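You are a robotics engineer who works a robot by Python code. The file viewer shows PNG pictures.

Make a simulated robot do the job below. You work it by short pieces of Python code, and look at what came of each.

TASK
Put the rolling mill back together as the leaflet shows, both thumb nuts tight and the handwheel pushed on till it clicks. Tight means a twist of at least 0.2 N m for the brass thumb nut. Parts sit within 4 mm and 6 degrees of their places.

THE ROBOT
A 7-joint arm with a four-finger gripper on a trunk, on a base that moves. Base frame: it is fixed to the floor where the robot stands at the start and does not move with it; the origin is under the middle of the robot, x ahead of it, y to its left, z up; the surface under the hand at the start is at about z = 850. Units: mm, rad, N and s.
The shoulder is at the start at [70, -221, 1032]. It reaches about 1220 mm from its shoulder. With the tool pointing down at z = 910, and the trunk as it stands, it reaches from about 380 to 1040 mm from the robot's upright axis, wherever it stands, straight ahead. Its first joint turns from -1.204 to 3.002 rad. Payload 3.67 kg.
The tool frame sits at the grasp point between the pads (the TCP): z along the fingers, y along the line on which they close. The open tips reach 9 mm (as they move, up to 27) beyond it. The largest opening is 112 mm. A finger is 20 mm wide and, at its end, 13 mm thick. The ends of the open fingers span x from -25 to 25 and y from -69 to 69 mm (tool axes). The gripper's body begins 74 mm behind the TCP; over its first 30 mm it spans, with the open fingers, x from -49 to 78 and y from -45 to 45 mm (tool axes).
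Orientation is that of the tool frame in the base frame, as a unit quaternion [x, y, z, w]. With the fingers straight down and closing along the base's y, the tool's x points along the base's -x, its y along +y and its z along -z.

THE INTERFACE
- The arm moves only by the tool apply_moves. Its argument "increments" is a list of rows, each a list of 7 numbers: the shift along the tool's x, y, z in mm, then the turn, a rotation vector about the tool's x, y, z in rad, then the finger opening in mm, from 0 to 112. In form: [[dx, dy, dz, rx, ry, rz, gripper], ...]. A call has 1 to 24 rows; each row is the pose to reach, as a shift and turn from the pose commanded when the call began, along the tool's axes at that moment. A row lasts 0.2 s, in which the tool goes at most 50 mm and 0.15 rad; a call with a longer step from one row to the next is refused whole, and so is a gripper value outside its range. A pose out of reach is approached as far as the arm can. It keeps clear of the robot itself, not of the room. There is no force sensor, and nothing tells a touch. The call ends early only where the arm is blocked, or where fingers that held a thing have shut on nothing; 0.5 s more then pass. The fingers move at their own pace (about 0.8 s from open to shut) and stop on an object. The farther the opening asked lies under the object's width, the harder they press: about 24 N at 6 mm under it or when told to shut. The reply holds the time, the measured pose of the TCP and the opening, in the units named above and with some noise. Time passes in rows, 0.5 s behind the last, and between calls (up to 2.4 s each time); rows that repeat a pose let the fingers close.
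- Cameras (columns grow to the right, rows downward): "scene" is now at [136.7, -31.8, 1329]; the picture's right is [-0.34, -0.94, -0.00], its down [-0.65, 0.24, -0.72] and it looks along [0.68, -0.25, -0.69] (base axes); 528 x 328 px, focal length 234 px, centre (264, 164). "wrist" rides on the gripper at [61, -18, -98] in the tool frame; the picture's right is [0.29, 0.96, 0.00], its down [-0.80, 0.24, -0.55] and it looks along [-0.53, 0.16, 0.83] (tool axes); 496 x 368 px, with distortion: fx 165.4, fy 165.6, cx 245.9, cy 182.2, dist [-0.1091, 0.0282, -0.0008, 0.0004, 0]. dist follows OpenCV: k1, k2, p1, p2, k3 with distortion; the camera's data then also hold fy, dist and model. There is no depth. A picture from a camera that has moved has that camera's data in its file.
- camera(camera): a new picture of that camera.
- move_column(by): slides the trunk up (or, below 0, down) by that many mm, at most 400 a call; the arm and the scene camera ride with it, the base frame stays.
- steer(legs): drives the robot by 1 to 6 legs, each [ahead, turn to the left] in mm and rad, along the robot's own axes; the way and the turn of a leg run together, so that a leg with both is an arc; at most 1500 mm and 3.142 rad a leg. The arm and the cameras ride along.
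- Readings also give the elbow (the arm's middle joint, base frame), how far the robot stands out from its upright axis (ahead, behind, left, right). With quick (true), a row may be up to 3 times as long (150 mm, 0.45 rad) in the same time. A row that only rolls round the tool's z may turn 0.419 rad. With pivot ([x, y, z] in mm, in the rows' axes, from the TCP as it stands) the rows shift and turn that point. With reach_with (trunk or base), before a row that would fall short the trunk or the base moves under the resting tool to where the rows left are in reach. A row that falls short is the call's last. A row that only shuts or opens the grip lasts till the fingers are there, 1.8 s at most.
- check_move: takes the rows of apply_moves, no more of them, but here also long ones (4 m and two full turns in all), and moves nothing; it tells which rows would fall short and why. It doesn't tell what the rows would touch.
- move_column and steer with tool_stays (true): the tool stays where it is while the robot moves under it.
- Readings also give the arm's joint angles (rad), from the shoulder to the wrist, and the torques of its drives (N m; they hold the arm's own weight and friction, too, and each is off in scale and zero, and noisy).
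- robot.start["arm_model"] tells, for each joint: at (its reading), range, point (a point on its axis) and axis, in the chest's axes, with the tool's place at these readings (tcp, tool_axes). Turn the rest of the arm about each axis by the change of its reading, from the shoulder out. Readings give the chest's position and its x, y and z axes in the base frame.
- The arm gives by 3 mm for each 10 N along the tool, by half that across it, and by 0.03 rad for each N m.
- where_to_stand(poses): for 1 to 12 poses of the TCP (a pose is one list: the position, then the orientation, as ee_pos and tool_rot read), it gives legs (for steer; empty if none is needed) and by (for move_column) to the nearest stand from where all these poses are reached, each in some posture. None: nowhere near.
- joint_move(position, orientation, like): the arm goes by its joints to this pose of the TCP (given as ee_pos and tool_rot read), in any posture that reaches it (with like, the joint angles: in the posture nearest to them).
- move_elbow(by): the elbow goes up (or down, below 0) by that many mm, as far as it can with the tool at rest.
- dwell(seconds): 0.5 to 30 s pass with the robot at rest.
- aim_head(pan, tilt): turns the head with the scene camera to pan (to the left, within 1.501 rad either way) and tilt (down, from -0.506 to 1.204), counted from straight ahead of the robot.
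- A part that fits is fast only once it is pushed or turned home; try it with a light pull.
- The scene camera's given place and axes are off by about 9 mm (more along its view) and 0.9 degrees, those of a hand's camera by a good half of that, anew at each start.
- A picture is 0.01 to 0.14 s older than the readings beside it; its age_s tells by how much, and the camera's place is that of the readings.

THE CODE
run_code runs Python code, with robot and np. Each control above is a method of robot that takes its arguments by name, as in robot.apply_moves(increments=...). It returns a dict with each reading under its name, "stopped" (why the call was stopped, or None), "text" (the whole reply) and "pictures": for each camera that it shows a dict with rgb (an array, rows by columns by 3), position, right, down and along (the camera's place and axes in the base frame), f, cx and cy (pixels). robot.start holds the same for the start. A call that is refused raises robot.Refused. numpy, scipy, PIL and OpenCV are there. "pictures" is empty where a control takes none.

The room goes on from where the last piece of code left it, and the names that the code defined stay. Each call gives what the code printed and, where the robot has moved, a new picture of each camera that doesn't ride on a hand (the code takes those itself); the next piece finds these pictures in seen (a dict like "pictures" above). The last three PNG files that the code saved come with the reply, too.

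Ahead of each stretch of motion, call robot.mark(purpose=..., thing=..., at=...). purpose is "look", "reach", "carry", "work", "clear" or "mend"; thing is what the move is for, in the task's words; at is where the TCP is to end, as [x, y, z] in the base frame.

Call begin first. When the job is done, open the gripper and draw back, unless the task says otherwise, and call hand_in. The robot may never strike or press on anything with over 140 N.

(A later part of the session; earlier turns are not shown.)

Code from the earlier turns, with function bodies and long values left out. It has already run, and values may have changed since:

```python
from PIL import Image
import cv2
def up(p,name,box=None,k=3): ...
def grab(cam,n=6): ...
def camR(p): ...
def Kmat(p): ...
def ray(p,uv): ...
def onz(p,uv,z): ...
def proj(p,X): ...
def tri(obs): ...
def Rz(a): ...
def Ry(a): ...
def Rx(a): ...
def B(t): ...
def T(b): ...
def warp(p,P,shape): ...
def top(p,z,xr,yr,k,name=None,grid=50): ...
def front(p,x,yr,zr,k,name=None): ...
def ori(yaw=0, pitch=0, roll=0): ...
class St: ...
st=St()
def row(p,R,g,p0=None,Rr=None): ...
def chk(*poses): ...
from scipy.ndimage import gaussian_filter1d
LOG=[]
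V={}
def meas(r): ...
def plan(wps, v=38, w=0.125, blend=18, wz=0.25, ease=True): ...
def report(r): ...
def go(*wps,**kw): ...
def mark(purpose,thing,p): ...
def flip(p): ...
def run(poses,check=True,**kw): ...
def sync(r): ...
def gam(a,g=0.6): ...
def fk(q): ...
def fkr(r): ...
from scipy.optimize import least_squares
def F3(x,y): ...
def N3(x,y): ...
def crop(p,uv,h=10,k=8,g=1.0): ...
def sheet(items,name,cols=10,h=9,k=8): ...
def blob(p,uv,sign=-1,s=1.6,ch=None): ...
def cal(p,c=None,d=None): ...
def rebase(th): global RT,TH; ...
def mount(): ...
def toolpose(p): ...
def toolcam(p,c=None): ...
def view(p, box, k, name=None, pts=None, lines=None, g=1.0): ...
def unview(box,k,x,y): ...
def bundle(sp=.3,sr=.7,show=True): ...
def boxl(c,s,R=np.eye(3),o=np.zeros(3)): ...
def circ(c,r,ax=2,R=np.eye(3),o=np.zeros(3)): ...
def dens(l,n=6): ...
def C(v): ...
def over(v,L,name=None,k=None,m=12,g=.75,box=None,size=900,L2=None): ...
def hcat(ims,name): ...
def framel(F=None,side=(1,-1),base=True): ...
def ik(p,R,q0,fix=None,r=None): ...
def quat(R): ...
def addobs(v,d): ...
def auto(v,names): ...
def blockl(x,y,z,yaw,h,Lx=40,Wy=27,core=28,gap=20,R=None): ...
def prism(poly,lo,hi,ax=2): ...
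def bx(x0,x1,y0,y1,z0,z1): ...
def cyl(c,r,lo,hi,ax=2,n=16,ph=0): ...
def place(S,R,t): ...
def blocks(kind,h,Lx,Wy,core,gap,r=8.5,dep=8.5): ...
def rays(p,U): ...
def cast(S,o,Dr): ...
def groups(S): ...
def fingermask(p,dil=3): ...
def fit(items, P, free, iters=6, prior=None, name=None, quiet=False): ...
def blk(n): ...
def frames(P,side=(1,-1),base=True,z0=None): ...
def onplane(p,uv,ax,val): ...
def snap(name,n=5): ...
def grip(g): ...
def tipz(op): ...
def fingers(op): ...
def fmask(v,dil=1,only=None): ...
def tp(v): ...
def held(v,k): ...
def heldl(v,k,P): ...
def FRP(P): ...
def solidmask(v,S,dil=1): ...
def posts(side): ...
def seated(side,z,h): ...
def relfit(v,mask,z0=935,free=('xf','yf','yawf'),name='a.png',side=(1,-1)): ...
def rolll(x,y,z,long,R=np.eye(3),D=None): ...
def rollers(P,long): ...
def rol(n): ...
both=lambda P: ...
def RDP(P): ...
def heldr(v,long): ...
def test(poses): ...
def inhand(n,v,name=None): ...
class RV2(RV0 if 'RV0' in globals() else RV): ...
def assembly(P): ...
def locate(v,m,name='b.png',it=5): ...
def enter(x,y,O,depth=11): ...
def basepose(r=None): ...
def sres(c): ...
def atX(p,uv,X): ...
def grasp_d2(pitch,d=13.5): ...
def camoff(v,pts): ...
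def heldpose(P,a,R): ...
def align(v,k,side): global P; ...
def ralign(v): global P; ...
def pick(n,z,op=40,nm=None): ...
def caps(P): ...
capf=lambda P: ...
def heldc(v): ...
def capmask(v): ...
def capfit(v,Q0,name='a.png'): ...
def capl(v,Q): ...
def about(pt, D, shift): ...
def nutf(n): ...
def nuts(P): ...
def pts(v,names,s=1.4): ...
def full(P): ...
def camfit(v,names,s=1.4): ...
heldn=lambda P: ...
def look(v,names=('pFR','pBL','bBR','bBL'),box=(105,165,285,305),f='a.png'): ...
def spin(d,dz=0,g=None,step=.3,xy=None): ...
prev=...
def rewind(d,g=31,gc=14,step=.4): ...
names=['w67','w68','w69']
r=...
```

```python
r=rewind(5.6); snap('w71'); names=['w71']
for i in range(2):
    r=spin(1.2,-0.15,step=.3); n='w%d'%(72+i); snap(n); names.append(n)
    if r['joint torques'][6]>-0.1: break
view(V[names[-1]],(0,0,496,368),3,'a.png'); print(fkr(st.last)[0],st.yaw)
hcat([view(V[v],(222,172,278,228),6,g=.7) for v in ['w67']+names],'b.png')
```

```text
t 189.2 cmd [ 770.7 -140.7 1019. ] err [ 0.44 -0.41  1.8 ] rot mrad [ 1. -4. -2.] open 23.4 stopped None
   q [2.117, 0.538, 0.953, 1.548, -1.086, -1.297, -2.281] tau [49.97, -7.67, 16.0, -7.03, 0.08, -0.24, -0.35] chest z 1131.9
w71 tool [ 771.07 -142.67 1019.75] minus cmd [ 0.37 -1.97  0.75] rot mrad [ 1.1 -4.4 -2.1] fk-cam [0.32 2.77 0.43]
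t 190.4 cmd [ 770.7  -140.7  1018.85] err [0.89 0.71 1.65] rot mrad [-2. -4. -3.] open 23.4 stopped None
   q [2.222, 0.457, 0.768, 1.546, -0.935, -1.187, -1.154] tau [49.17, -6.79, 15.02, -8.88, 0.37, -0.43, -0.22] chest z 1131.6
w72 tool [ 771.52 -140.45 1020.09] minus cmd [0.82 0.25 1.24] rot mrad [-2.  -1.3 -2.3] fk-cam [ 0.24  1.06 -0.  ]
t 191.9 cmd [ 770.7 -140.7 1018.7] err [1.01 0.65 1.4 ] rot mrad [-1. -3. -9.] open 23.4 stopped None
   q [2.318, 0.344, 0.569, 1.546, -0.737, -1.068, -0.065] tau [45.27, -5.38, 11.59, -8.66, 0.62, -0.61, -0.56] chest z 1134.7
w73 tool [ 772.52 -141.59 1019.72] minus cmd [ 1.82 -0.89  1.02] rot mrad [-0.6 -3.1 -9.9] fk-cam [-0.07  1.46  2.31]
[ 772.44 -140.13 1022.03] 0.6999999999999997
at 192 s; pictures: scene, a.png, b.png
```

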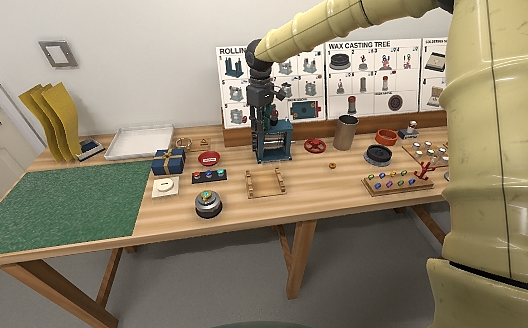

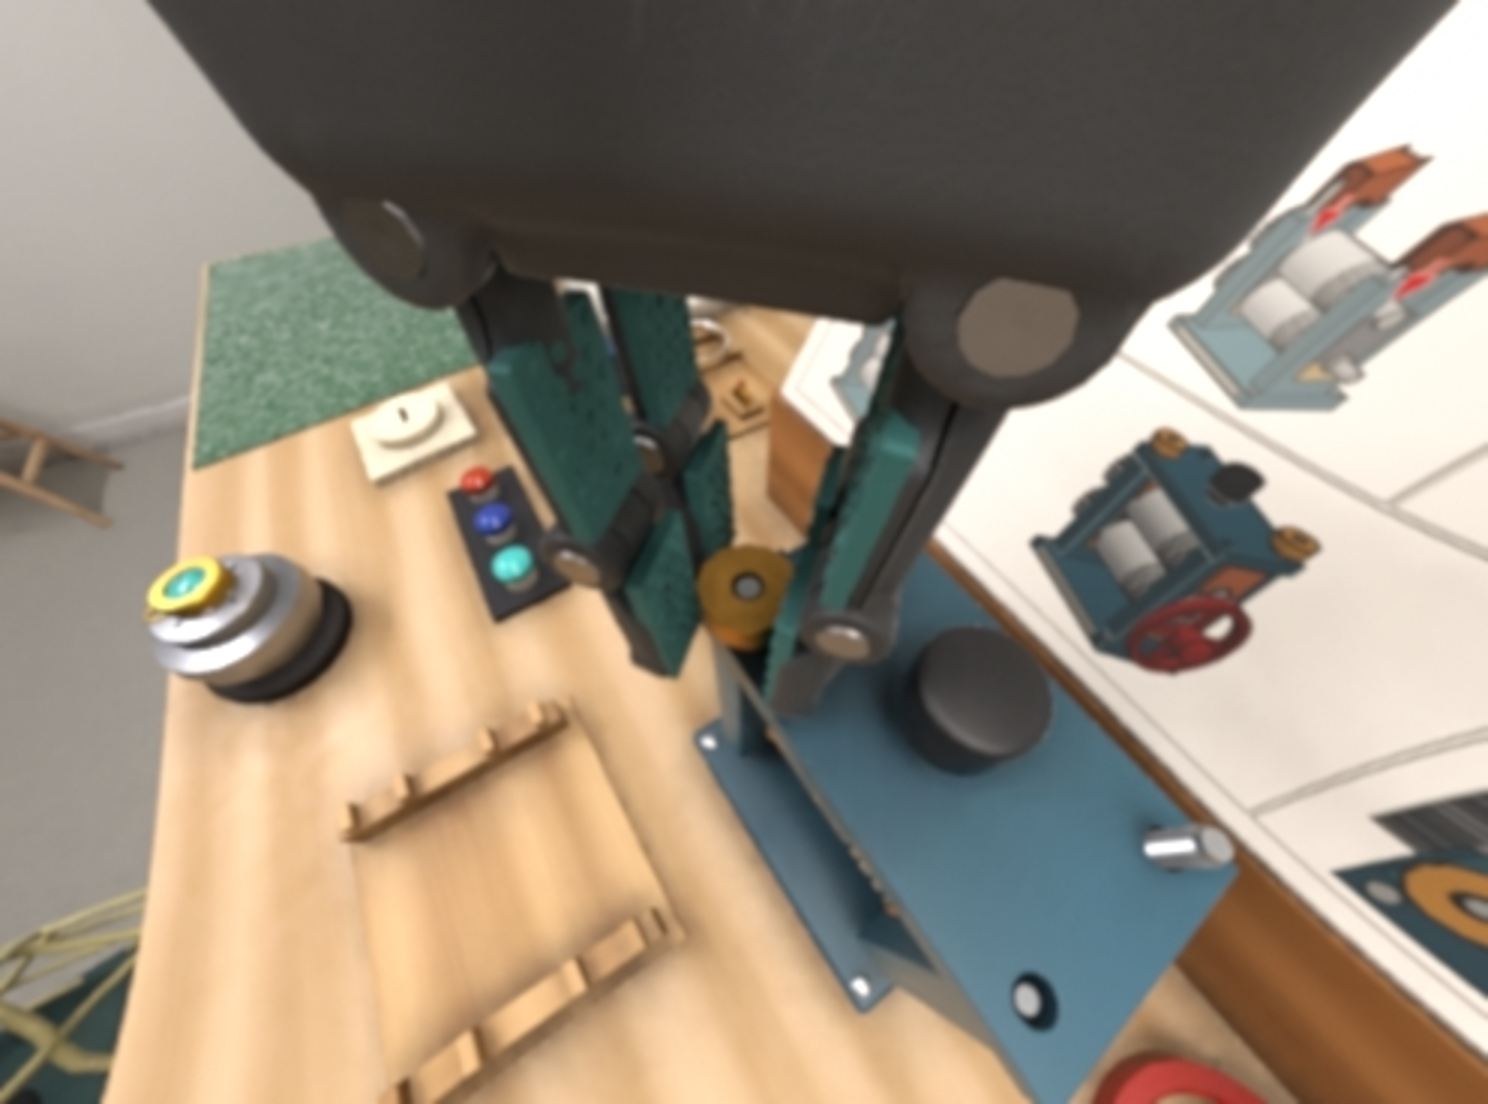

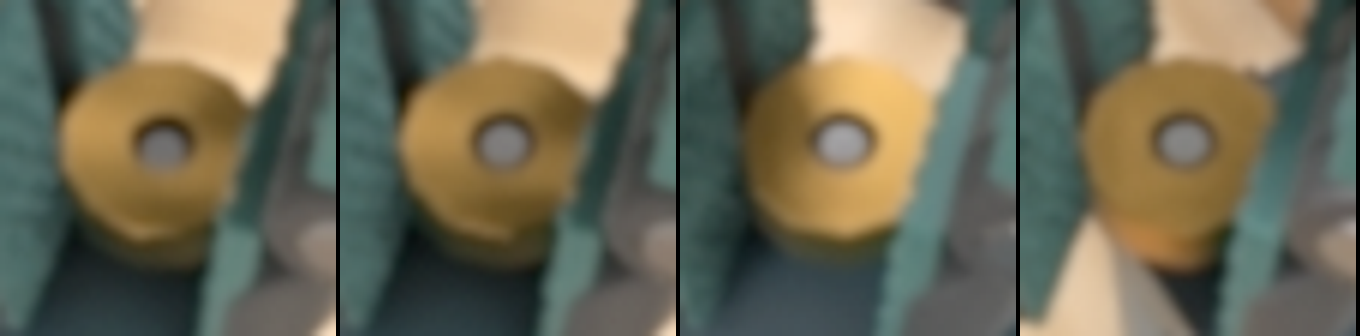

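```python
names=[]
for i in range(3):
    r=spin(1.1,-0.1,step=.28); n='w%d'%(74+i); snap(n); names.append(n)
    if r['joint torques'][6]>-0.1: break
view(V[names[-1]],(0,0,496,368),3,'a.png'); print(fkr(st.last)[0],st.yaw)
hcat([view(V[v],(222,172,278,228),6,g=.7) for v in ['w73']+names],'b.png')
```

```text
t 193.0 cmd [ 770.7 -140.7 1018.6] err [ 2.72 -0.54  1.3 ] rot mrad [ 6. -0. -5.] open 23.4 stopped None
   q [2.398, 0.187, 0.353, 1.546, -0.452, -0.962, 0.841] tau [47.18, -3.51, 8.23, -12.0, 0.41, -0.54, -0.49] chest z 1133.1
w74 tool [ 772.68 -140.28 1019.58] minus cmd [1.98 0.42 0.98] rot mrad [ 6.  -2.8 -3.6] fk-cam [-1.32  1.05  0.17]
t 194.1 cmd [ 770.7 -140.7 1018.5] err [ 2.59 -0.48  1.1 ] rot mrad [ 3. -7. -1.] open 23.4 stopped None
   q [2.447, -0.003, 0.129, 1.55, -0.099, -0.897, 1.686] tau [46.77, 1.08, 2.13, -13.61, 0.37, -0.79, -0.4] chest z 1133.0
w75 tool [ 771.91 -140.03 1018.89] minus cmd [1.21 0.67 0.39] rot mrad [ 3.2 -5.9 -2.3] fk-cam [-0.45 -0.5   0.4 ]
t 195.2 cmd [ 770.7 -140.7 1018.4] err [ 2.69 -0.44  1.  ] rot mrad [ 2. -4. -6.] open 23.4 stopped None
   q [2.449, -0.202, -0.089, 1.546, 0.269, -0.918, 2.524] tau [48.83, 4.4, -3.53, -16.31, 0.16, -0.46, -0.47] chest z 1133.5
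w76 tool [ 771.94 -141.1  1019.08] minus cmd [ 1.24 -0.4   0.68] rot mrad [ 0.6 -3.1 -5.8] fk-cam [0.37 0.69 0.7 ]
[ 772.31 -140.4  1019.79] -2.6000000000000005
at 195 s; pictures: scene, a.png, b.png
```

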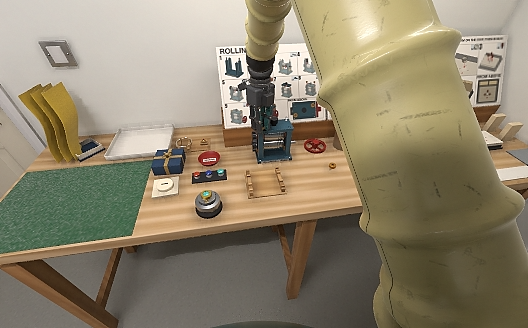

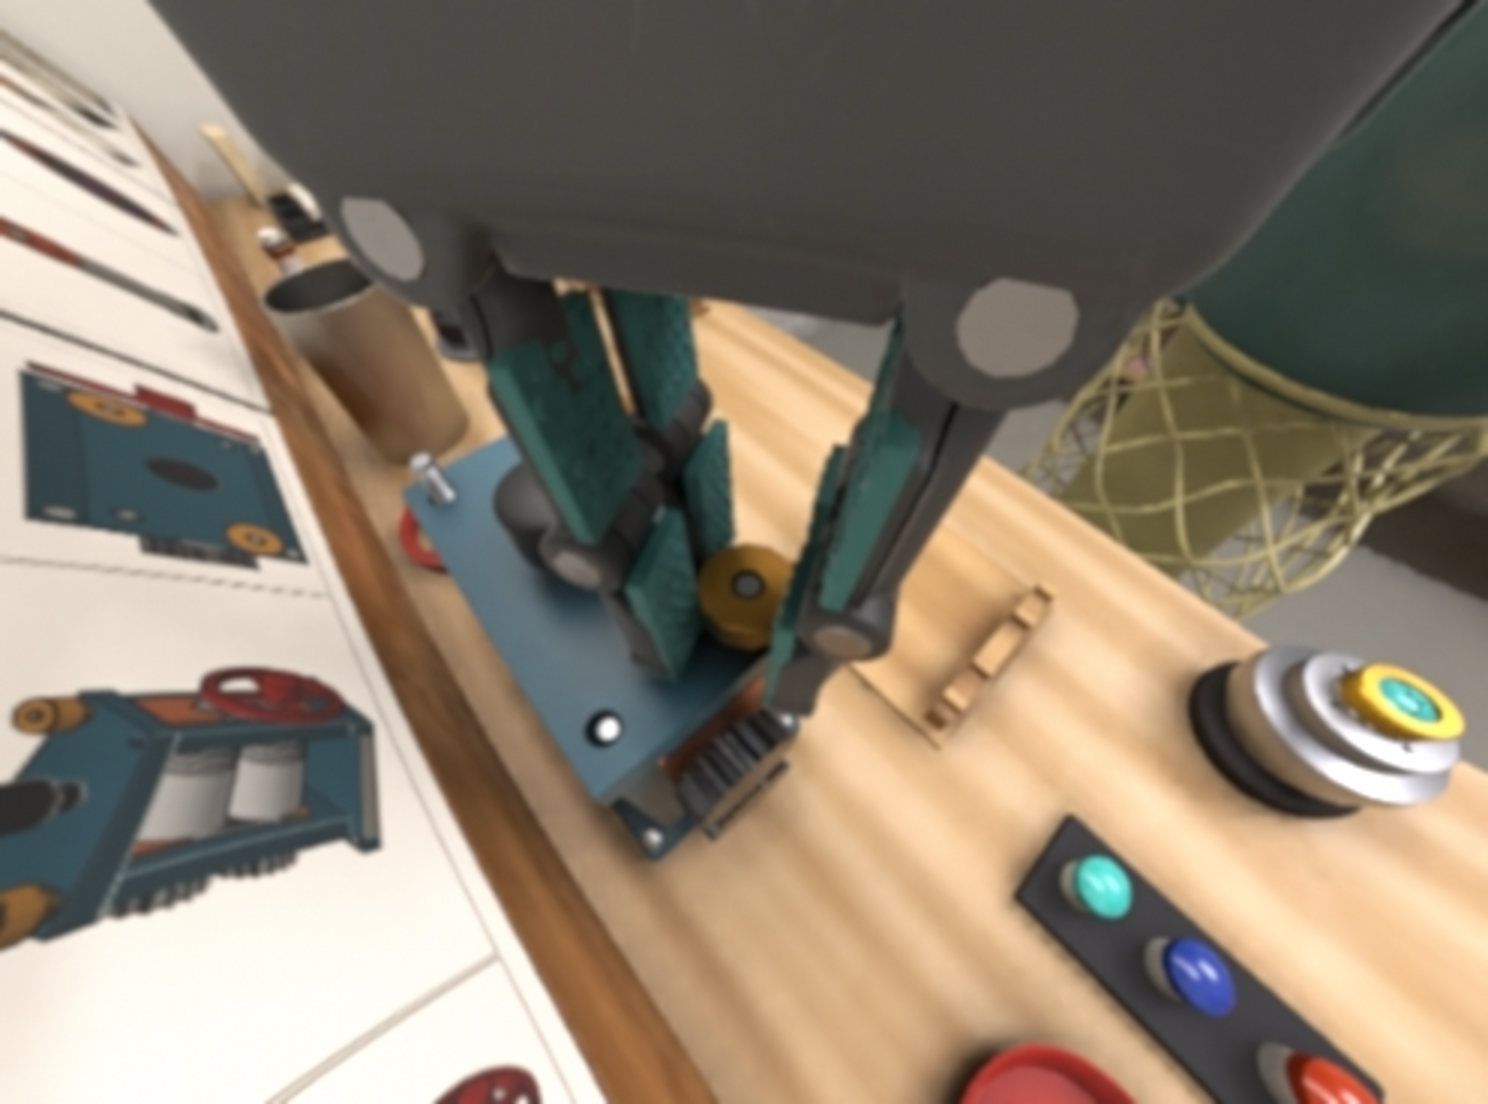

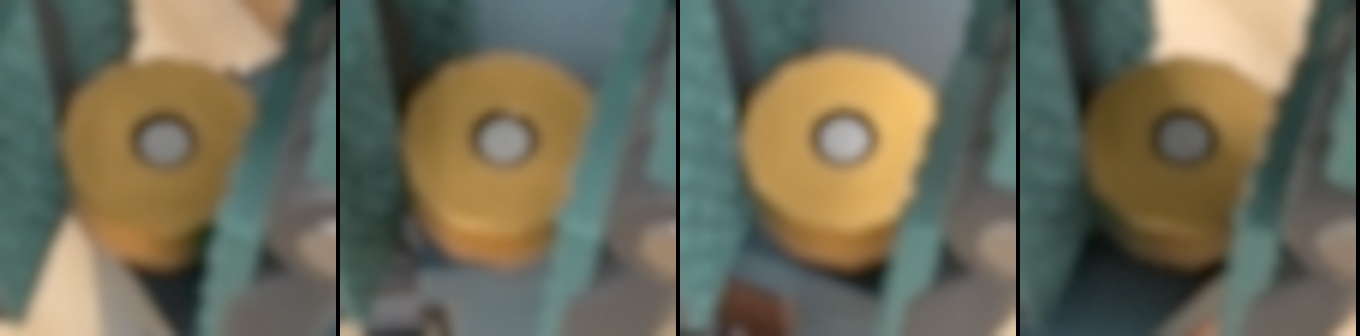

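```python
r=rewind(5.7); snap('w77'); names=['w77']
for i,d in enumerate((1.8,1.2)):
    r=spin(d,-0.15,step=.3); n='w%d'%(78+i); snap(n); names.append(n)
    if r['joint torques'][6]>-0.1: break
view(V[names[-1]],(0,0,496,368),3,'a.png'); print(fkr(st.last)[0],st.yaw)
hcat([view(V[v],(222,172,278,228),6,g=.7) for v in ['w71']+names],'b.png')
```

```text
t 199.6 cmd [ 770.7 -140.7 1018.4] err [ 2.69 -0.44  1.6 ] rot mrad [ 4.  3. -4.] open 23.9 stopped None
   q [2.115, 0.538, 0.951, 1.545, -1.08, -1.299, -2.283] tau [49.45, -5.23, 14.35, -8.97, -0.21, -1.01, -0.53] chest z 1133.1
w77 tool [ 772.88 -140.35 1018.69] minus cmd [2.18 0.35 0.29] rot mrad [ 1.4  1.2 -2.8] fk-cam [-1.55 -0.04  0.85]
t 201.2 cmd [ 770.7  -140.7  1018.25] err [ 2.65 -0.35  1.25] rot mrad [ 3. -3. -6.] open 23.9 stopped None
   q [2.262, 0.417, 0.688, 1.55, -0.862, -1.133, -0.592] tau [48.78, -6.79, 13.05, -11.21, 0.35, -0.8, -0.24] chest z 1133.5
w78 tool [ 772.25 -140.32 1018.91] minus cmd [1.55 0.38 0.66] rot mrad [ 2.8 -4.7 -6.3] fk-cam [-0.69  0.64  0.6 ]
t 202.4 cmd [ 770.7 -140.7 1018.1] err [ 1.17 -0.36  0.5 ] rot mrad [-1. -4. -8.] open 23.2 stopped None
   q [2.361, 0.271, 0.461, 1.548, -0.607, -1.007, 0.45] tau [49.39, -5.28, 9.19, -12.87, 0.45, -0.73, -0.51] chest z 1133.0
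w79 tool [ 771.78 -141.49 1018.6 ] minus cmd [ 1.08 -0.79  0.5 ] rot mrad [ 2.4 -5.1 -5.7] fk-cam [ 0.46  0.97 -0.09]
[ 772.24 -140.52 1018.52] 0.09999999999999964
at 202 s; pictures: scene, a.png, b.png
```

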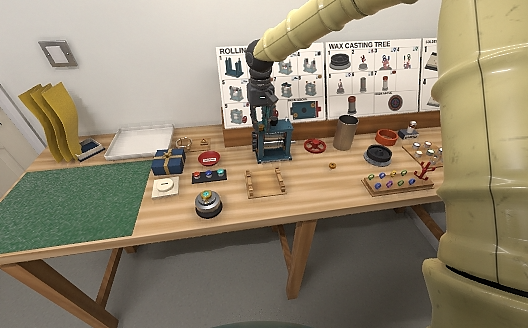

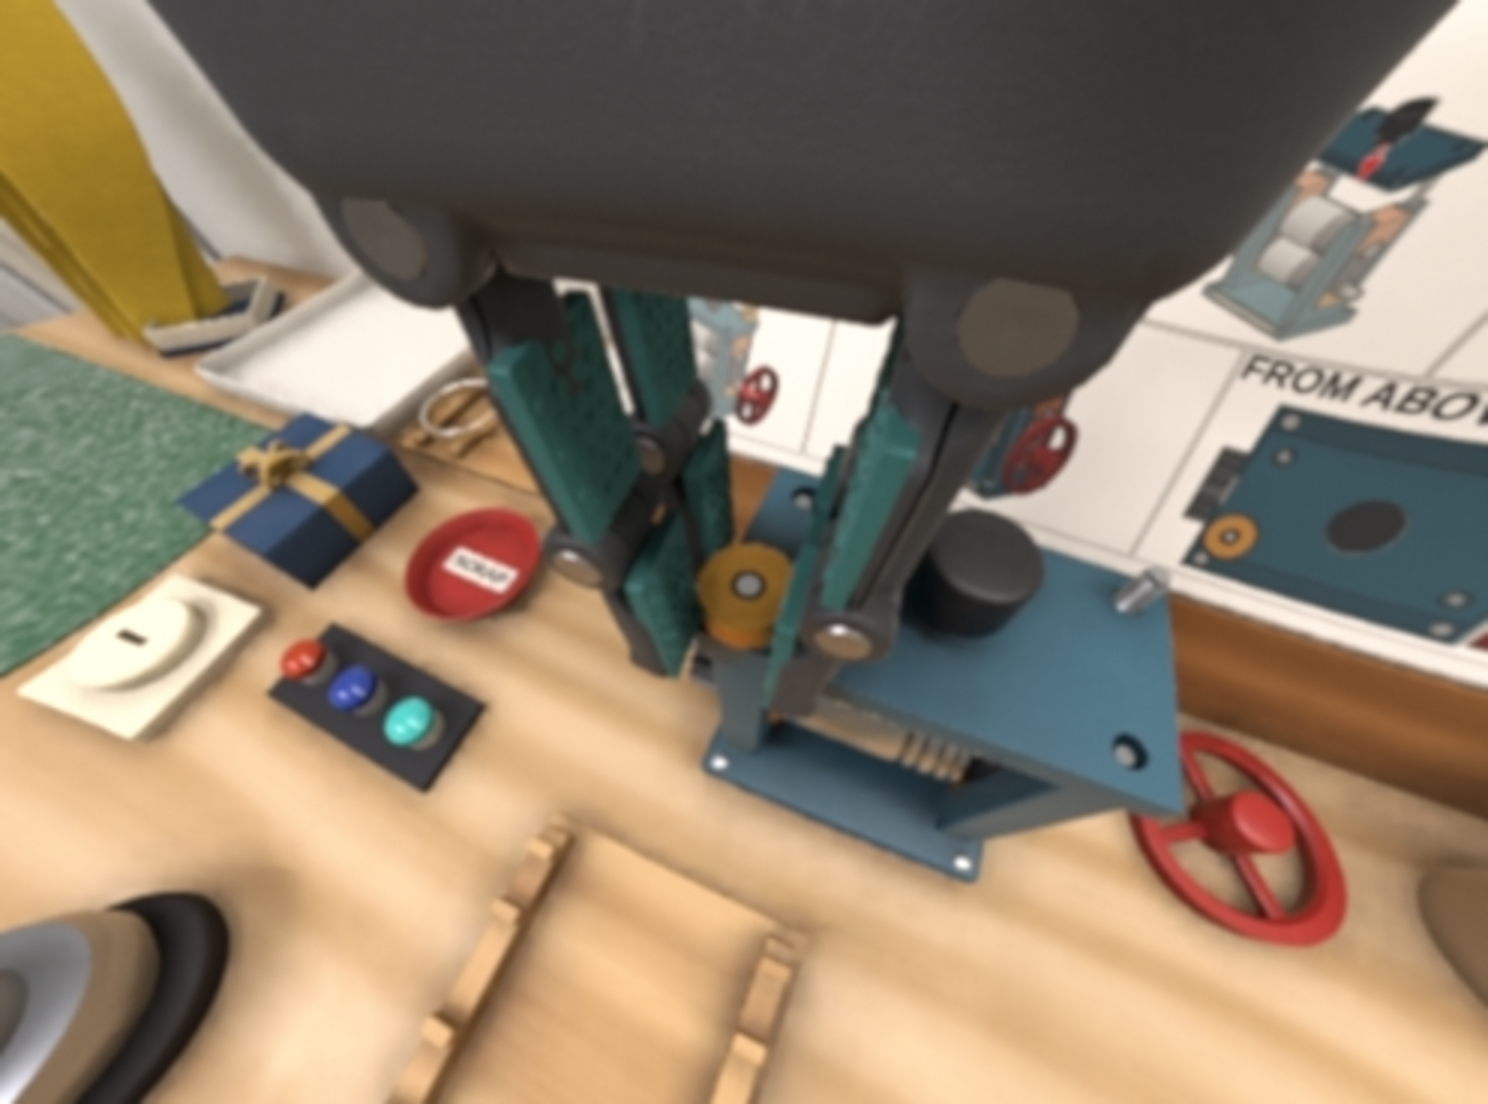

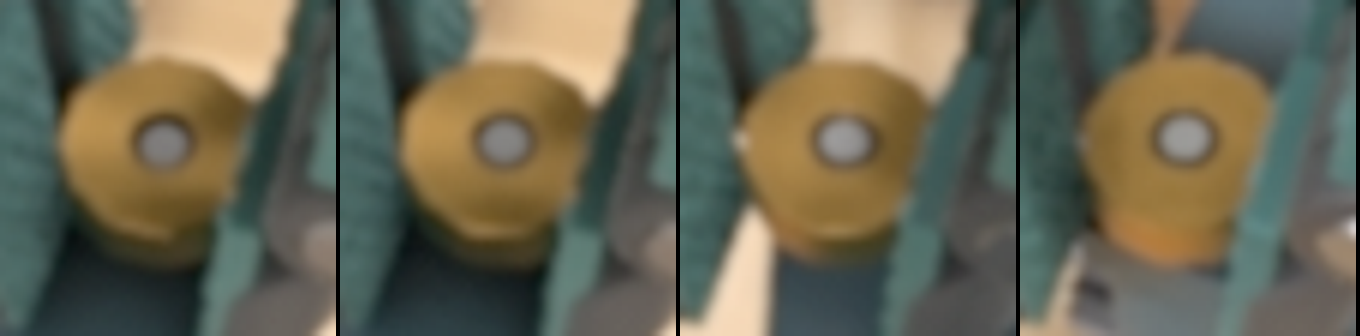

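```python
from scipy.ndimage import map_coordinates
def topdown(v,zrel=-11.5,half=17,res=10):
    a,R=toolpose(V[v]); c=cal(V[v]); o=np.arange(-half*res,half*res)/res
    X,Y=np.meshgrid(o,o); Pt=np.c_[Y.ravel(),X.ravel(),np.full(X.size,-zrel)]@R.T+a
    U=proj(c,B(Pt)); im=V[v]['rgb'].astype(float)
    return np.stack([map_coordinates(im[...,k],[U[:,1],U[:,0]],order=3) for k in range(3)],1).reshape(X.shape+(3,)).clip(0,255).astype(np.uint8)
ims=[]
for i in range(64,80):
    im=np.ascontiguousarray(gam(topdown('w%d'%i),.7)); cv2.putText(im,str(i),(5,25),0,.8,(255,255,255),2); ims.append(im)
Image.fromarray(np.vstack([np.hstack(ims[i:i+4]) for i in range(0,16,4)])).save('a.png')
```

```text
at 202 s; pictures: a.png
```

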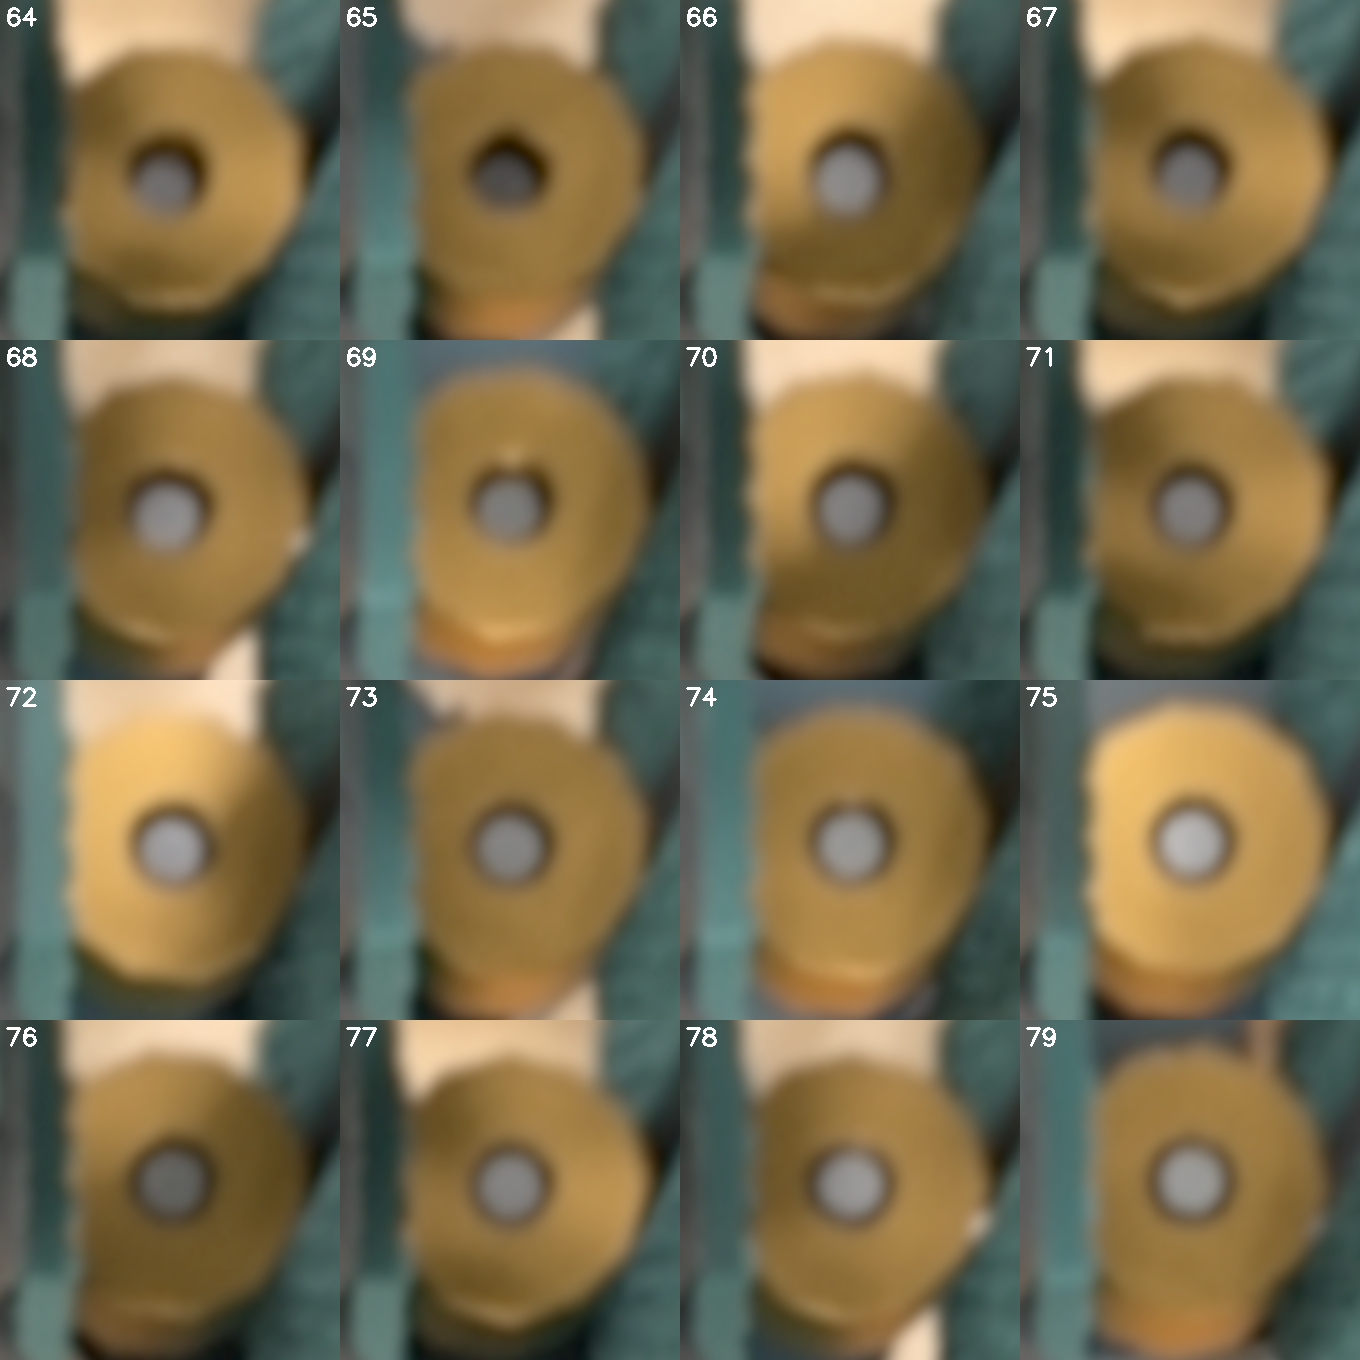

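```python
def phase(v,show=False):
    im=topdown(v,half=19).astype(float); c0=190
    g=im.mean(2); 
    # centre from the dark ring
    br=(im[...,0]-im[...,2])/(im.sum(2)+30); ys,xs=np.mgrid[:380,:380]; m=(np.hypot(xs-c0,ys-c0)<65)&(br<0.6*np.median(br[(np.hypot(xs-c0,ys-c0)>65)&(np.hypot(xs-c0,ys-c0)<85)]))
    cx,cy=xs[m].mean(),ys[m].mean()
    th=np.radians(np.arange(-128,135,2.)); rr=np.arange(112,150,.5)
    pol=np.stack([map_coordinates(np.sqrt(im[...,k]),[cy+np.outer(np.sin(th),rr),cx+np.outer(np.cos(th),rr)],order=1) for k in range(3)],-1)
    d=np.linalg.norm(gaussian_filter1d(pol,5,axis=1,order=1),axis=2); re=rr[d.argmax(1)]; w=np.clip(d.max(1)/np.percentile(d.max(1),70),0,1)**2*((re>114)&(re<148))
    w=w*(th<np.radians(60))
    A=np.c_[np.ones_like(th),np.cos(th),np.sin(th),np.cos(2*th),np.sin(2*th),np.cos(4*th),np.sin(4*th),np.cos(12*th),np.sin(12*th)]
    ww=w.copy()
    for _ in range(6):
        x=np.linalg.lstsq(A*ww[:,None],re*ww,rcond=None)[0]; e=re-A@x; ww=w/np.sqrt(1+(e/1.5)**2)
    return np.degrees(np.arctan2(x[-1],x[-2]))/12%30,np.hypot(x[-1],x[-2])/10,(cx-c0)/10,(cy-c0)/10
for i in range(59,80): print(i,V['w%d'%i]['open'],np.round(phase('w%d'%i),2))
```

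```text
code100:6: RuntimeWarning: Mean of empty slice.
  cx,cy=xs[m].mean(),ys[m].mean()
numpy/_core/_methods.py:144: RuntimeWarning: invalid value encountered in scalar divide
  ret = ret.dtype.type(ret / rcount)
code100:9: RuntimeWarning: invalid value encountered in divide
  d=np.linalg.norm(gaussian_filter1d(pol,5,axis=1,order=1),axis=2); re=rr[d.argmax(1)]; w=np.clip(d.max(1)/np.percentile(d.max(1),70),0,1)**2*((re>114)&(re<148))
Traceback (most recent call last):
  File "code100", line 16, in <module>
    for i in range(59,80): print(i,V['w%d'%i]['open'],np.round(phase('w%d'%i),2))
                                                               ~~~~~^^^^^^^^^
  File "code100", line 14, in phase
    x=np.linalg.lstsq(A*ww[:,None],re*ww,rcond=None)[0]; e=re-A@x; ww=w/np.sqrt(1+(e/1.5)**2)
      ~~~~~~~~~~~~~~~^^^^^^^^^^^^^^^^^^^^^^^^^^^^^^^
numpy.linalg.LinAlgError: SVD did not converge in Linear Least Squares
at 202 s; pictures: none, as the robot has not moved
```

```python
for i in range(64,80): print(i,V['w%d'%i]['open'],np.round(phase('w%d'%i),2))
```

```text
64 24.1 [15.49  0.1  -0.67  1.55]
65 23.4 [16.11  0.14 -0.48  1.12]
66 23.4 [20.64  0.08 -0.17  1.1 ]
67 23.4 [ 4.86  0.03 -0.22  0.7 ]
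68 23.4 [ 7.42  0.12 -0.36  0.62]
69 23.4 [ 6.07  0.11 -0.12 -0.05]
70 23.4 [7.88 0.15 0.17 0.03]
71 23.4 [18.23  0.16 -0.11  0.05]
72 23.4 [13.6   0.31  0.31 -0.02]
73 23.4 [16.58  0.14 -0.04 -0.24]
74 23.4 [19.07  0.18  0.08 -0.51]
75 23.4 [18.99  0.17  0.16 -0.68]
76 23.4 [21.26  0.15  0.23 -0.62]
77 23.9 [27.56  0.18 -0.05 -0.36]
78 23.9 [28.88  0.11 -0.   -0.5 ]
79 23.2 [ 5.85  0.12  0.14 -0.87]
at 202 s; pictures: none, as the robot has not moved
```

```python
r=spin(.26,0,step=.13); snap('w80',8); print(np.round(phase('w80'),2))
hcat([gam(topdown(v),.7) for v in ('w78','w79','w80')],'a.png')
```

```text
t 203.2 cmd [ 770.7 -140.7 1018.1] err [ 1.17 -0.36  0.5 ] rot mrad [ 0. -4. -0.] open 23.2 stopped None
   q [2.382, 0.227, 0.405, 1.55, -0.532, -0.981, 0.654] tau [48.65, -2.74, 8.31, -12.59, 0.47, -0.52, -0.29] chest z 1133.0
w80 tool [ 772.33 -140.92 1018.09] minus cmd [ 1.63 -0.22 -0.01] rot mrad [ 2.2 -3.6  0. ] fk-cam [-1.19  1.41  0.29]
[ 5.03  0.1   0.14 -0.86]
at 203 s; pictures: scene, a.png
```

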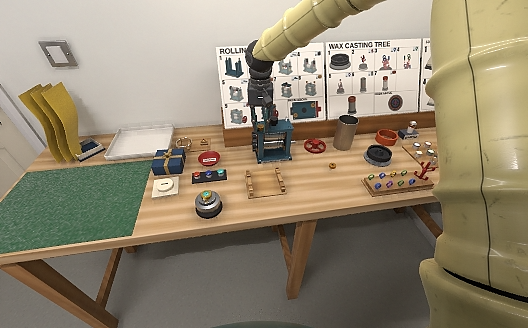

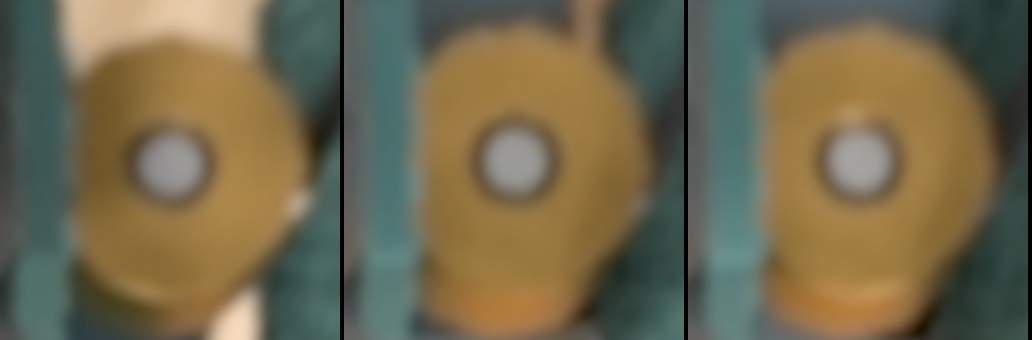

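```python
names=['w80']; ph0=phase('w80')[0]
for i,d in enumerate((.785,1.83)):
    r=spin(d,-0.2*d,step=.27); n='w%d'%(81+i); snap(n,8); names.append(n); ph=phase(n); print('phase',np.round(ph,2))
    if r['joint torques'][6]>-0.1 or abs((ph[0]-ph0+15)%30-15)>6: break
hcat([gam(topdown(v),.7) for v in names],'a.png'); print(st.yaw)
```

```text
t 204.1 cmd [ 770.7  -140.7  1017.94] err [ 1.17 -0.36  0.46] rot mrad [ 3. -5. -6.] open 23.2 stopped None
   q [2.424, 0.105, 0.255, 1.548, -0.309, -0.923, 1.286] tau [49.1, -1.75, 5.5, -15.5, -0.1, -0.21, -0.43] chest z 1133.6
w81 tool [ 772.57 -141.35 1018.35] minus cmd [ 1.87 -0.65  0.41] rot mrad [ 1.1 -3.  -4.1] fk-cam [-0.43  1.51  1.11]
phase [ 4.12  0.16  0.09 -0.89]
t 205.9 cmd [ 770.7  -140.7  1017.58] err [ 1.26 -0.32  0.52] rot mrad [ 4. -5. -4.] open 23.2 stopped None
   q [2.449, -0.22, -0.108, 1.548, 0.304, -0.923, 2.67] tau [47.88, 5.88, -3.32, -14.97, 0.31, -0.86, -0.48] chest z 1133.1
w82 tool [ 771.62 -141.93 1017.39] minus cmd [ 0.92 -1.23 -0.19] rot mrad [ 4.6 -3.5 -5.6] fk-cam [0.22 2.57 2.24]
phase [ 6.23  0.1   0.24 -1.22]
-2.7750000000000004
at 206 s; pictures: scene, a.png
```

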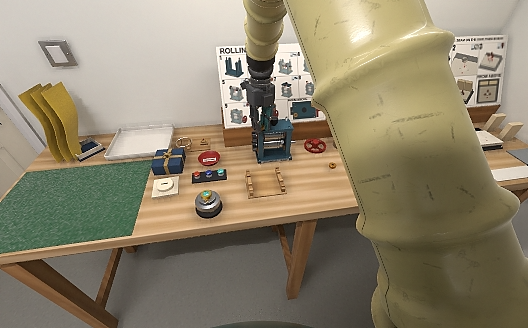

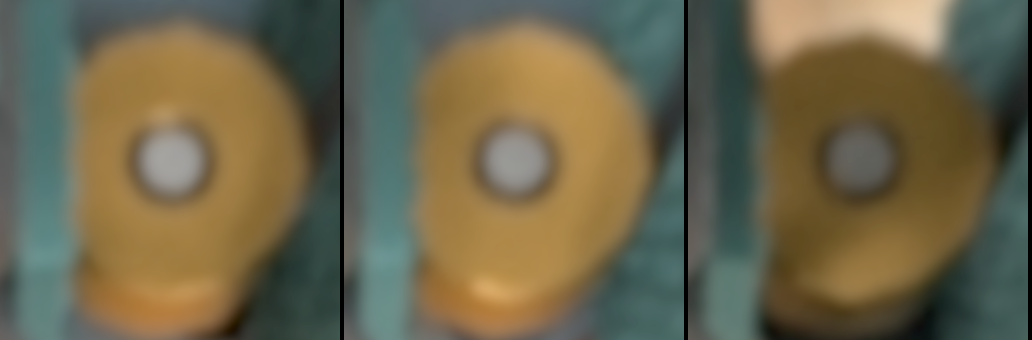

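```python
def studrise(v):
    im=topdown(v,half=19).astype(float)[110:270:2,110:270:2]; o=(np.arange(110,270,2)-190)/10; X,Y=np.meshgrid(o,o)
    from scipy.ndimage import gaussian_filter
    def basis(p):
        hx,hy,hr,dz,sr,s=p
        sx,sy=hx+dz*18/109.5,hy-dz*61/109.5
        hole=np.clip((hr-np.hypot(X-hx,Y-hy))/.2+.5,0,1); stud=np.clip((sr-np.hypot(X-sx,Y-sy))/.2+.5,0,1)
        if dz<0: stud=stud*hole
        ring=np.clip(hole-stud,0,1); out=1-np.maximum(hole,stud)
        Bs=[out,out*X,out*Y,out*X*Y,out*(X*X-Y*Y),ring,stud]
        return np.stack([gaussian_filter(b,abs(s)/.2,mode='nearest').ravel() for b in Bs],1)
    m=(np.hypot(X,Y)<7.5).ravel(); I=im.reshape(-1,3)[m]
    def res(p):
        A=basis(p)[m]; return (A@np.linalg.lstsq(A,I,rcond=None)[0]-I).ravel()
    s=least_squares(lambda q:res([q[0],q[1],4.2,q[2],3.2,q[3]]),[0,0,-.3,.7],diff_step=None,x_scale=1,jac='3-point')
    return s.x
turn={64:0,65:2.4,66:5.6,67:5.6,68:7.4,69:9.3,70:11.2,71:11.2,72:12.4,73:13.6,74:14.7,75:15.8,76:16.9,77:16.9,78:18.7,79:19.9,80:20.2,81:20.9,82:22.8}
for i in range(64,83): print(i,turn[i],np.round(studrise('w%d'%i),2),V['w%d'%i]['cp'][2])
hcat([view(V['w68'],(430,220,480,270),9),view(V['w70'],(0,200,60,295),5),view(V['w65'],(370,135,450,200),7)],'a.png')
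```

```text
64 0 [-0.25  0.35 -3.5   0.75] 1022.0
65 2.4 [-0.19  0.25 -3.62  0.81] 1021.2
66 5.6 [ 0.   -0.05 -2.13  0.77] 1020.2
67 5.6 [ 0.03 -0.24 -2.47  0.77] 1020.2
68 7.4 [ 0.03 -0.07 -1.64  0.8 ] 1019.6
69 9.3 [ 0.13 -0.57 -1.59  0.8 ] 1019.3000000000001
70 11.2 [ 0.19 -0.71 -0.96  0.87] 1019.0000000000001
71 11.2 [ 0.14 -0.52 -1.1   0.77] 1019.0000000000001
72 12.4 [ 0.26 -0.55 -0.87  0.8 ] 1018.8500000000001
73 13.6 [ 0.12 -0.64 -0.78  0.78] 1018.7000000000002
74 14.7 [ 0.18 -0.84 -0.77  0.79] 1018.6000000000001
75 15.8 [ 0.16 -1.02 -0.54  0.84] 1018.5000000000001
76 16.9 [ 0.25 -0.96 -0.36  0.91] 1018.4000000000001
77 16.9 [ 0.1  -0.6  -0.36  0.78] 1018.4000000000001
78 18.7 [ 0.19 -0.45  0.2   0.83] 1018.2500000000001
79 19.9 [ 0.12 -0.91  0.05  0.79] 1018.1000000000001
80 20.2 [ 0.07 -0.71  0.45  0.77] 1018.1000000000001
81 20.9 [ 0.09 -0.79  0.38  0.82] 1017.9430000000001
82 22.8 [ 0.06 -0.81  0.64  0.91] 1017.5770000000001
at 206 s; pictures: a.png
```

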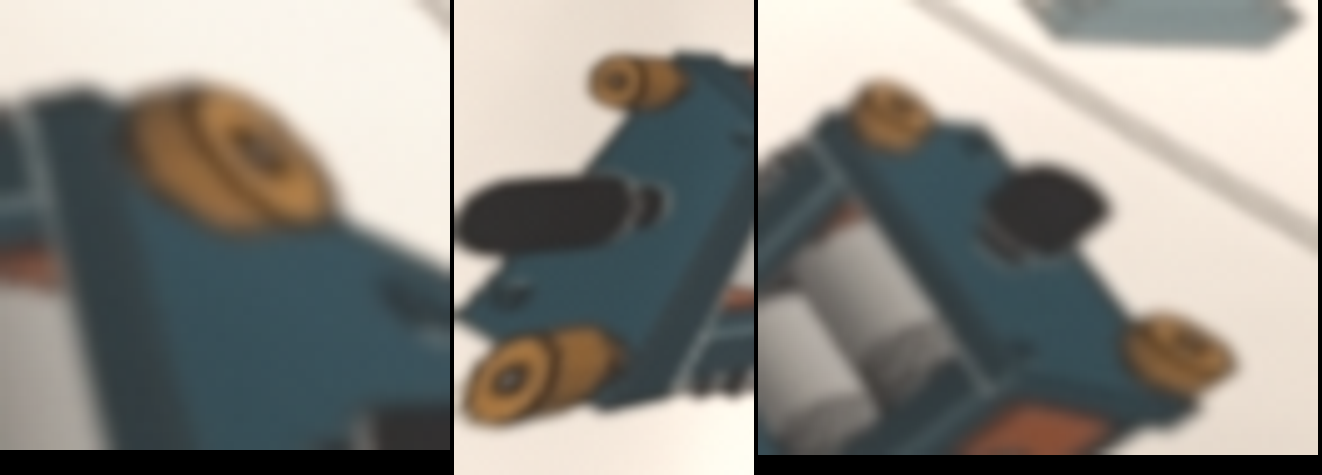

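```python
def rewind(d,dz=0,g=31,gc=14,step=.4):
    n=int(np.ceil(abs(d)/step-1e-6))
    inc=[[0,0,0,0,0,0,g]]+[[0,0,-dz*(i+1)/n,0,0,-float(d*(i+1)/n),g] for i in range(n)]
    if gc is not None: inc+=[[0,0,-dz,0,0,-float(d),gc]]
    r=robot.apply_moves(increments=inc); st.yaw+=d; st.p=st.p+[0,0,dz]; st.R=ori(st.yaw); st.g=inc[-1][6]; report(r)
    if r['stopped'] or 'out of reach' in r['text']: print(r['text']); raise RuntimeError('stopped')
    return r
st.n=83
def nutlook():
    n='w%d'%st.n; st.n+=1; snap(n,8); ph=phase(n); print('   phase',np.round(ph,2),'rise',np.round(studrise(n),2)); return n,ph[0]
r=rewind(5.76,1.4); n,ph0=nutlook(); names=[n]; tot=22.8
for d in (2.36,1.31):
    r=spin(d,-0.16*d,step=.3); tot+=d; n,ph=nutlook(); names.append(n)
    if r['joint torques'][6]>-0.1 or abs((ph-ph0+15)%30-15)>6: break
hcat([gam(topdown(v),.7) for v in names],'a.png'); print(st.yaw,tot)
```

```text
t 210.2 cmd [ 770.7  -140.7  1018.98] err [0.9  0.08 1.92] rot mrad [ 0. -2.  3.] open 25.0 stopped None
   q [2.114, 0.538, 0.955, 1.548, -1.086, -1.299, -2.173] tau [49.78, -6.25, 16.14, -8.64, 0.08, -0.13, -0.42] chest z 1135.1
w83 tool [ 770.3  -142.29 1018.87] minus cmd [-0.4  -1.59 -0.1 ] rot mrad [-1.  -1.2  3.1] fk-cam [0.95 1.07 3.19]
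   phase [28.06  0.06 -0.36  0.95] rise [-0.38  1.18  0.78  0.76]
t 212.2 cmd [ 770.7 -140.7 1018.6] err [1.69 0.26 0.3 ] rot mrad [ 3. -5. -7.] open 25.0 stopped None
   q [2.32, 0.344, 0.567, 1.548, -0.737, -1.065, 0.007] tau [47.12, -4.92, 8.61, -10.55, 0.33, -1.77, -0.33] chest z 1133.9
w84 tool [ 771.87 -140.61 1019.01] minus cmd [1.17 0.09 0.41] rot mrad [ 1.2 -5.4 -6.2] fk-cam [ 0.59 -0.04  2.13]
   phase [13.88  0.26 -0.13  0.32] rise [-0.26  0.73  1.02  0.8 ]
0.6249999999999996 25.16
at 212 s; pictures: scene, a.png
```

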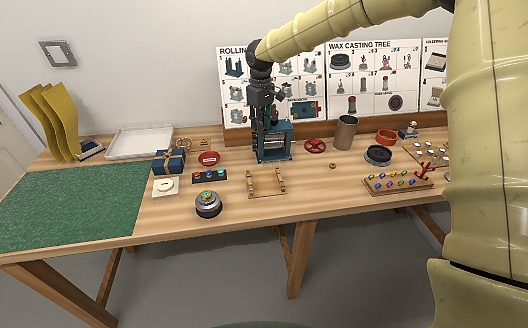

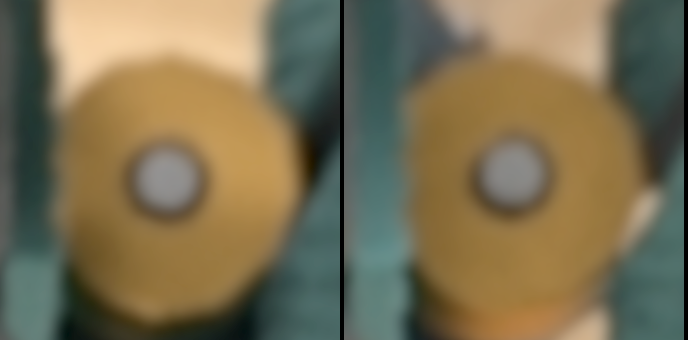

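```python
r=spin(.785,-0.1,g=0,step=.2); tot+=.785; n,ph=nutlook(); names.append(n)
hcat([gam(topdown(v),.7) for v in names],'a.png'); print(st.yaw,tot); view(V[n],(0,0,496,368),3,'b.png');
```

```text
t 213.5 cmd [ 770.7 -140.7 1018.5] err [ 1.64 -0.19  0.1 ] rot mrad [ 3. -8. -3.] open 25.0 stopped None
   q [2.381, 0.236, 0.415, 1.55, -0.55, -0.983, 0.667] tau [46.65, -2.36, 6.47, -10.02, 0.41, -1.75, -0.19] chest z 1133.7
w85 tool [ 772.9  -140.67 1019.67] minus cmd [2.2  0.03 1.17] rot mrad [-1.3 -8.5 -1.2] fk-cam [-0.71 -0.17  1.17]
   phase [ 9.76  0.11 -0.06  0.25] rise [-0.23  0.64  1.29  0.77]
-0.16000000000000048 25.945
at 213 s; pictures: scene, a.png, b.png
```

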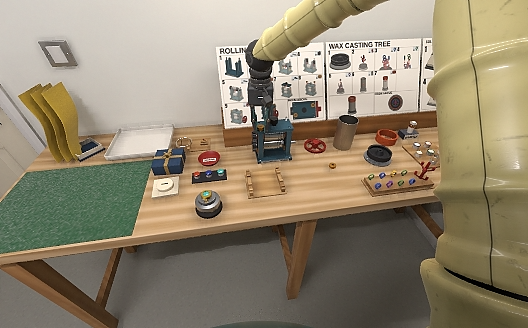

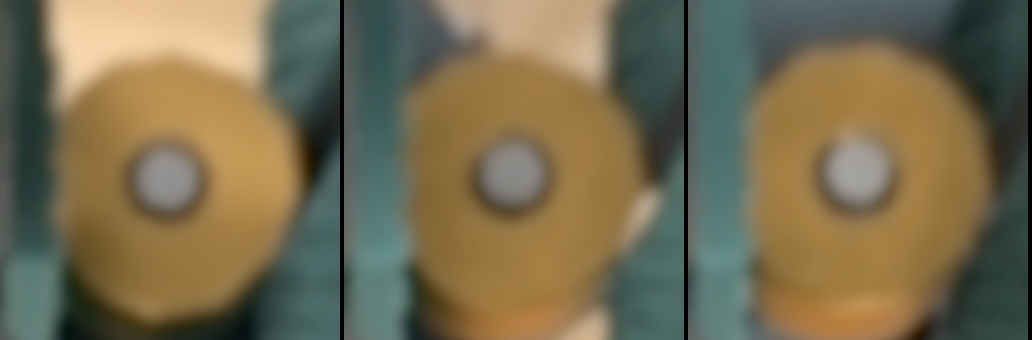

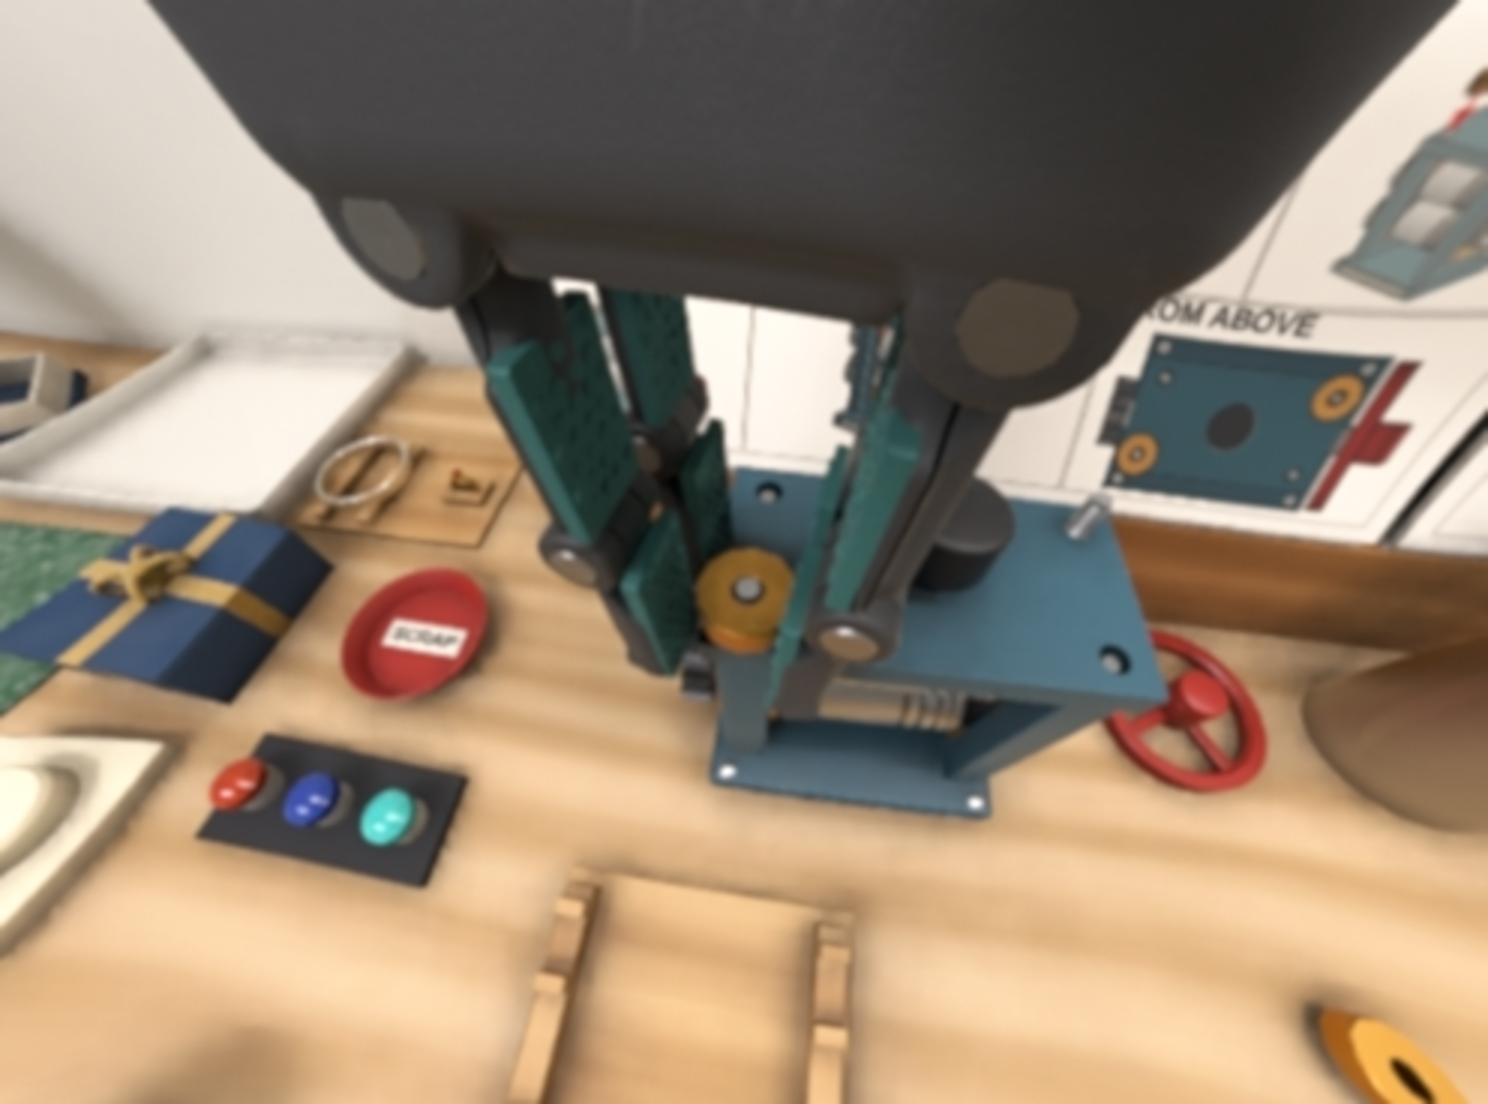

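```python
names=[n]; ph0=11
for d in (.785,1.83):
    r=spin(d,-0.16*d,step=.27); tot+=d; n,ph=nutlook(); names.append(n)
    if r['joint torques'][6]>-0.1 or abs((ph-ph0+15)%30-15)>7: break
hcat([gam(topdown(v),.7) for v in names],'a.png'); print(st.yaw,tot)
```

```text
t 214.7 cmd [ 770.7  -140.7  1018.37] err [ 0.98  0.74 -0.47] rot mrad [ 0. -6. -3.] open 22.9 stopped None
   q [2.424, 0.115, 0.265, 1.552, -0.326, -0.925, 1.297] tau [48.53, -1.1, 4.46, -11.47, 0.22, -1.43, -0.29] chest z 1133.7
w86 tool [ 771.34 -140.98 1018.24] minus cmd [ 0.64 -0.28 -0.13] rot mrad [ 1.7 -5.2 -1.4] fk-cam [-0.35  0.22  1.19]
   phase [ 1.3   0.12  0.05 -0.77] rise [-0.01 -0.5   1.37  0.81]
-0.9450000000000005 26.73
at 215 s; pictures: scene, a.png
```

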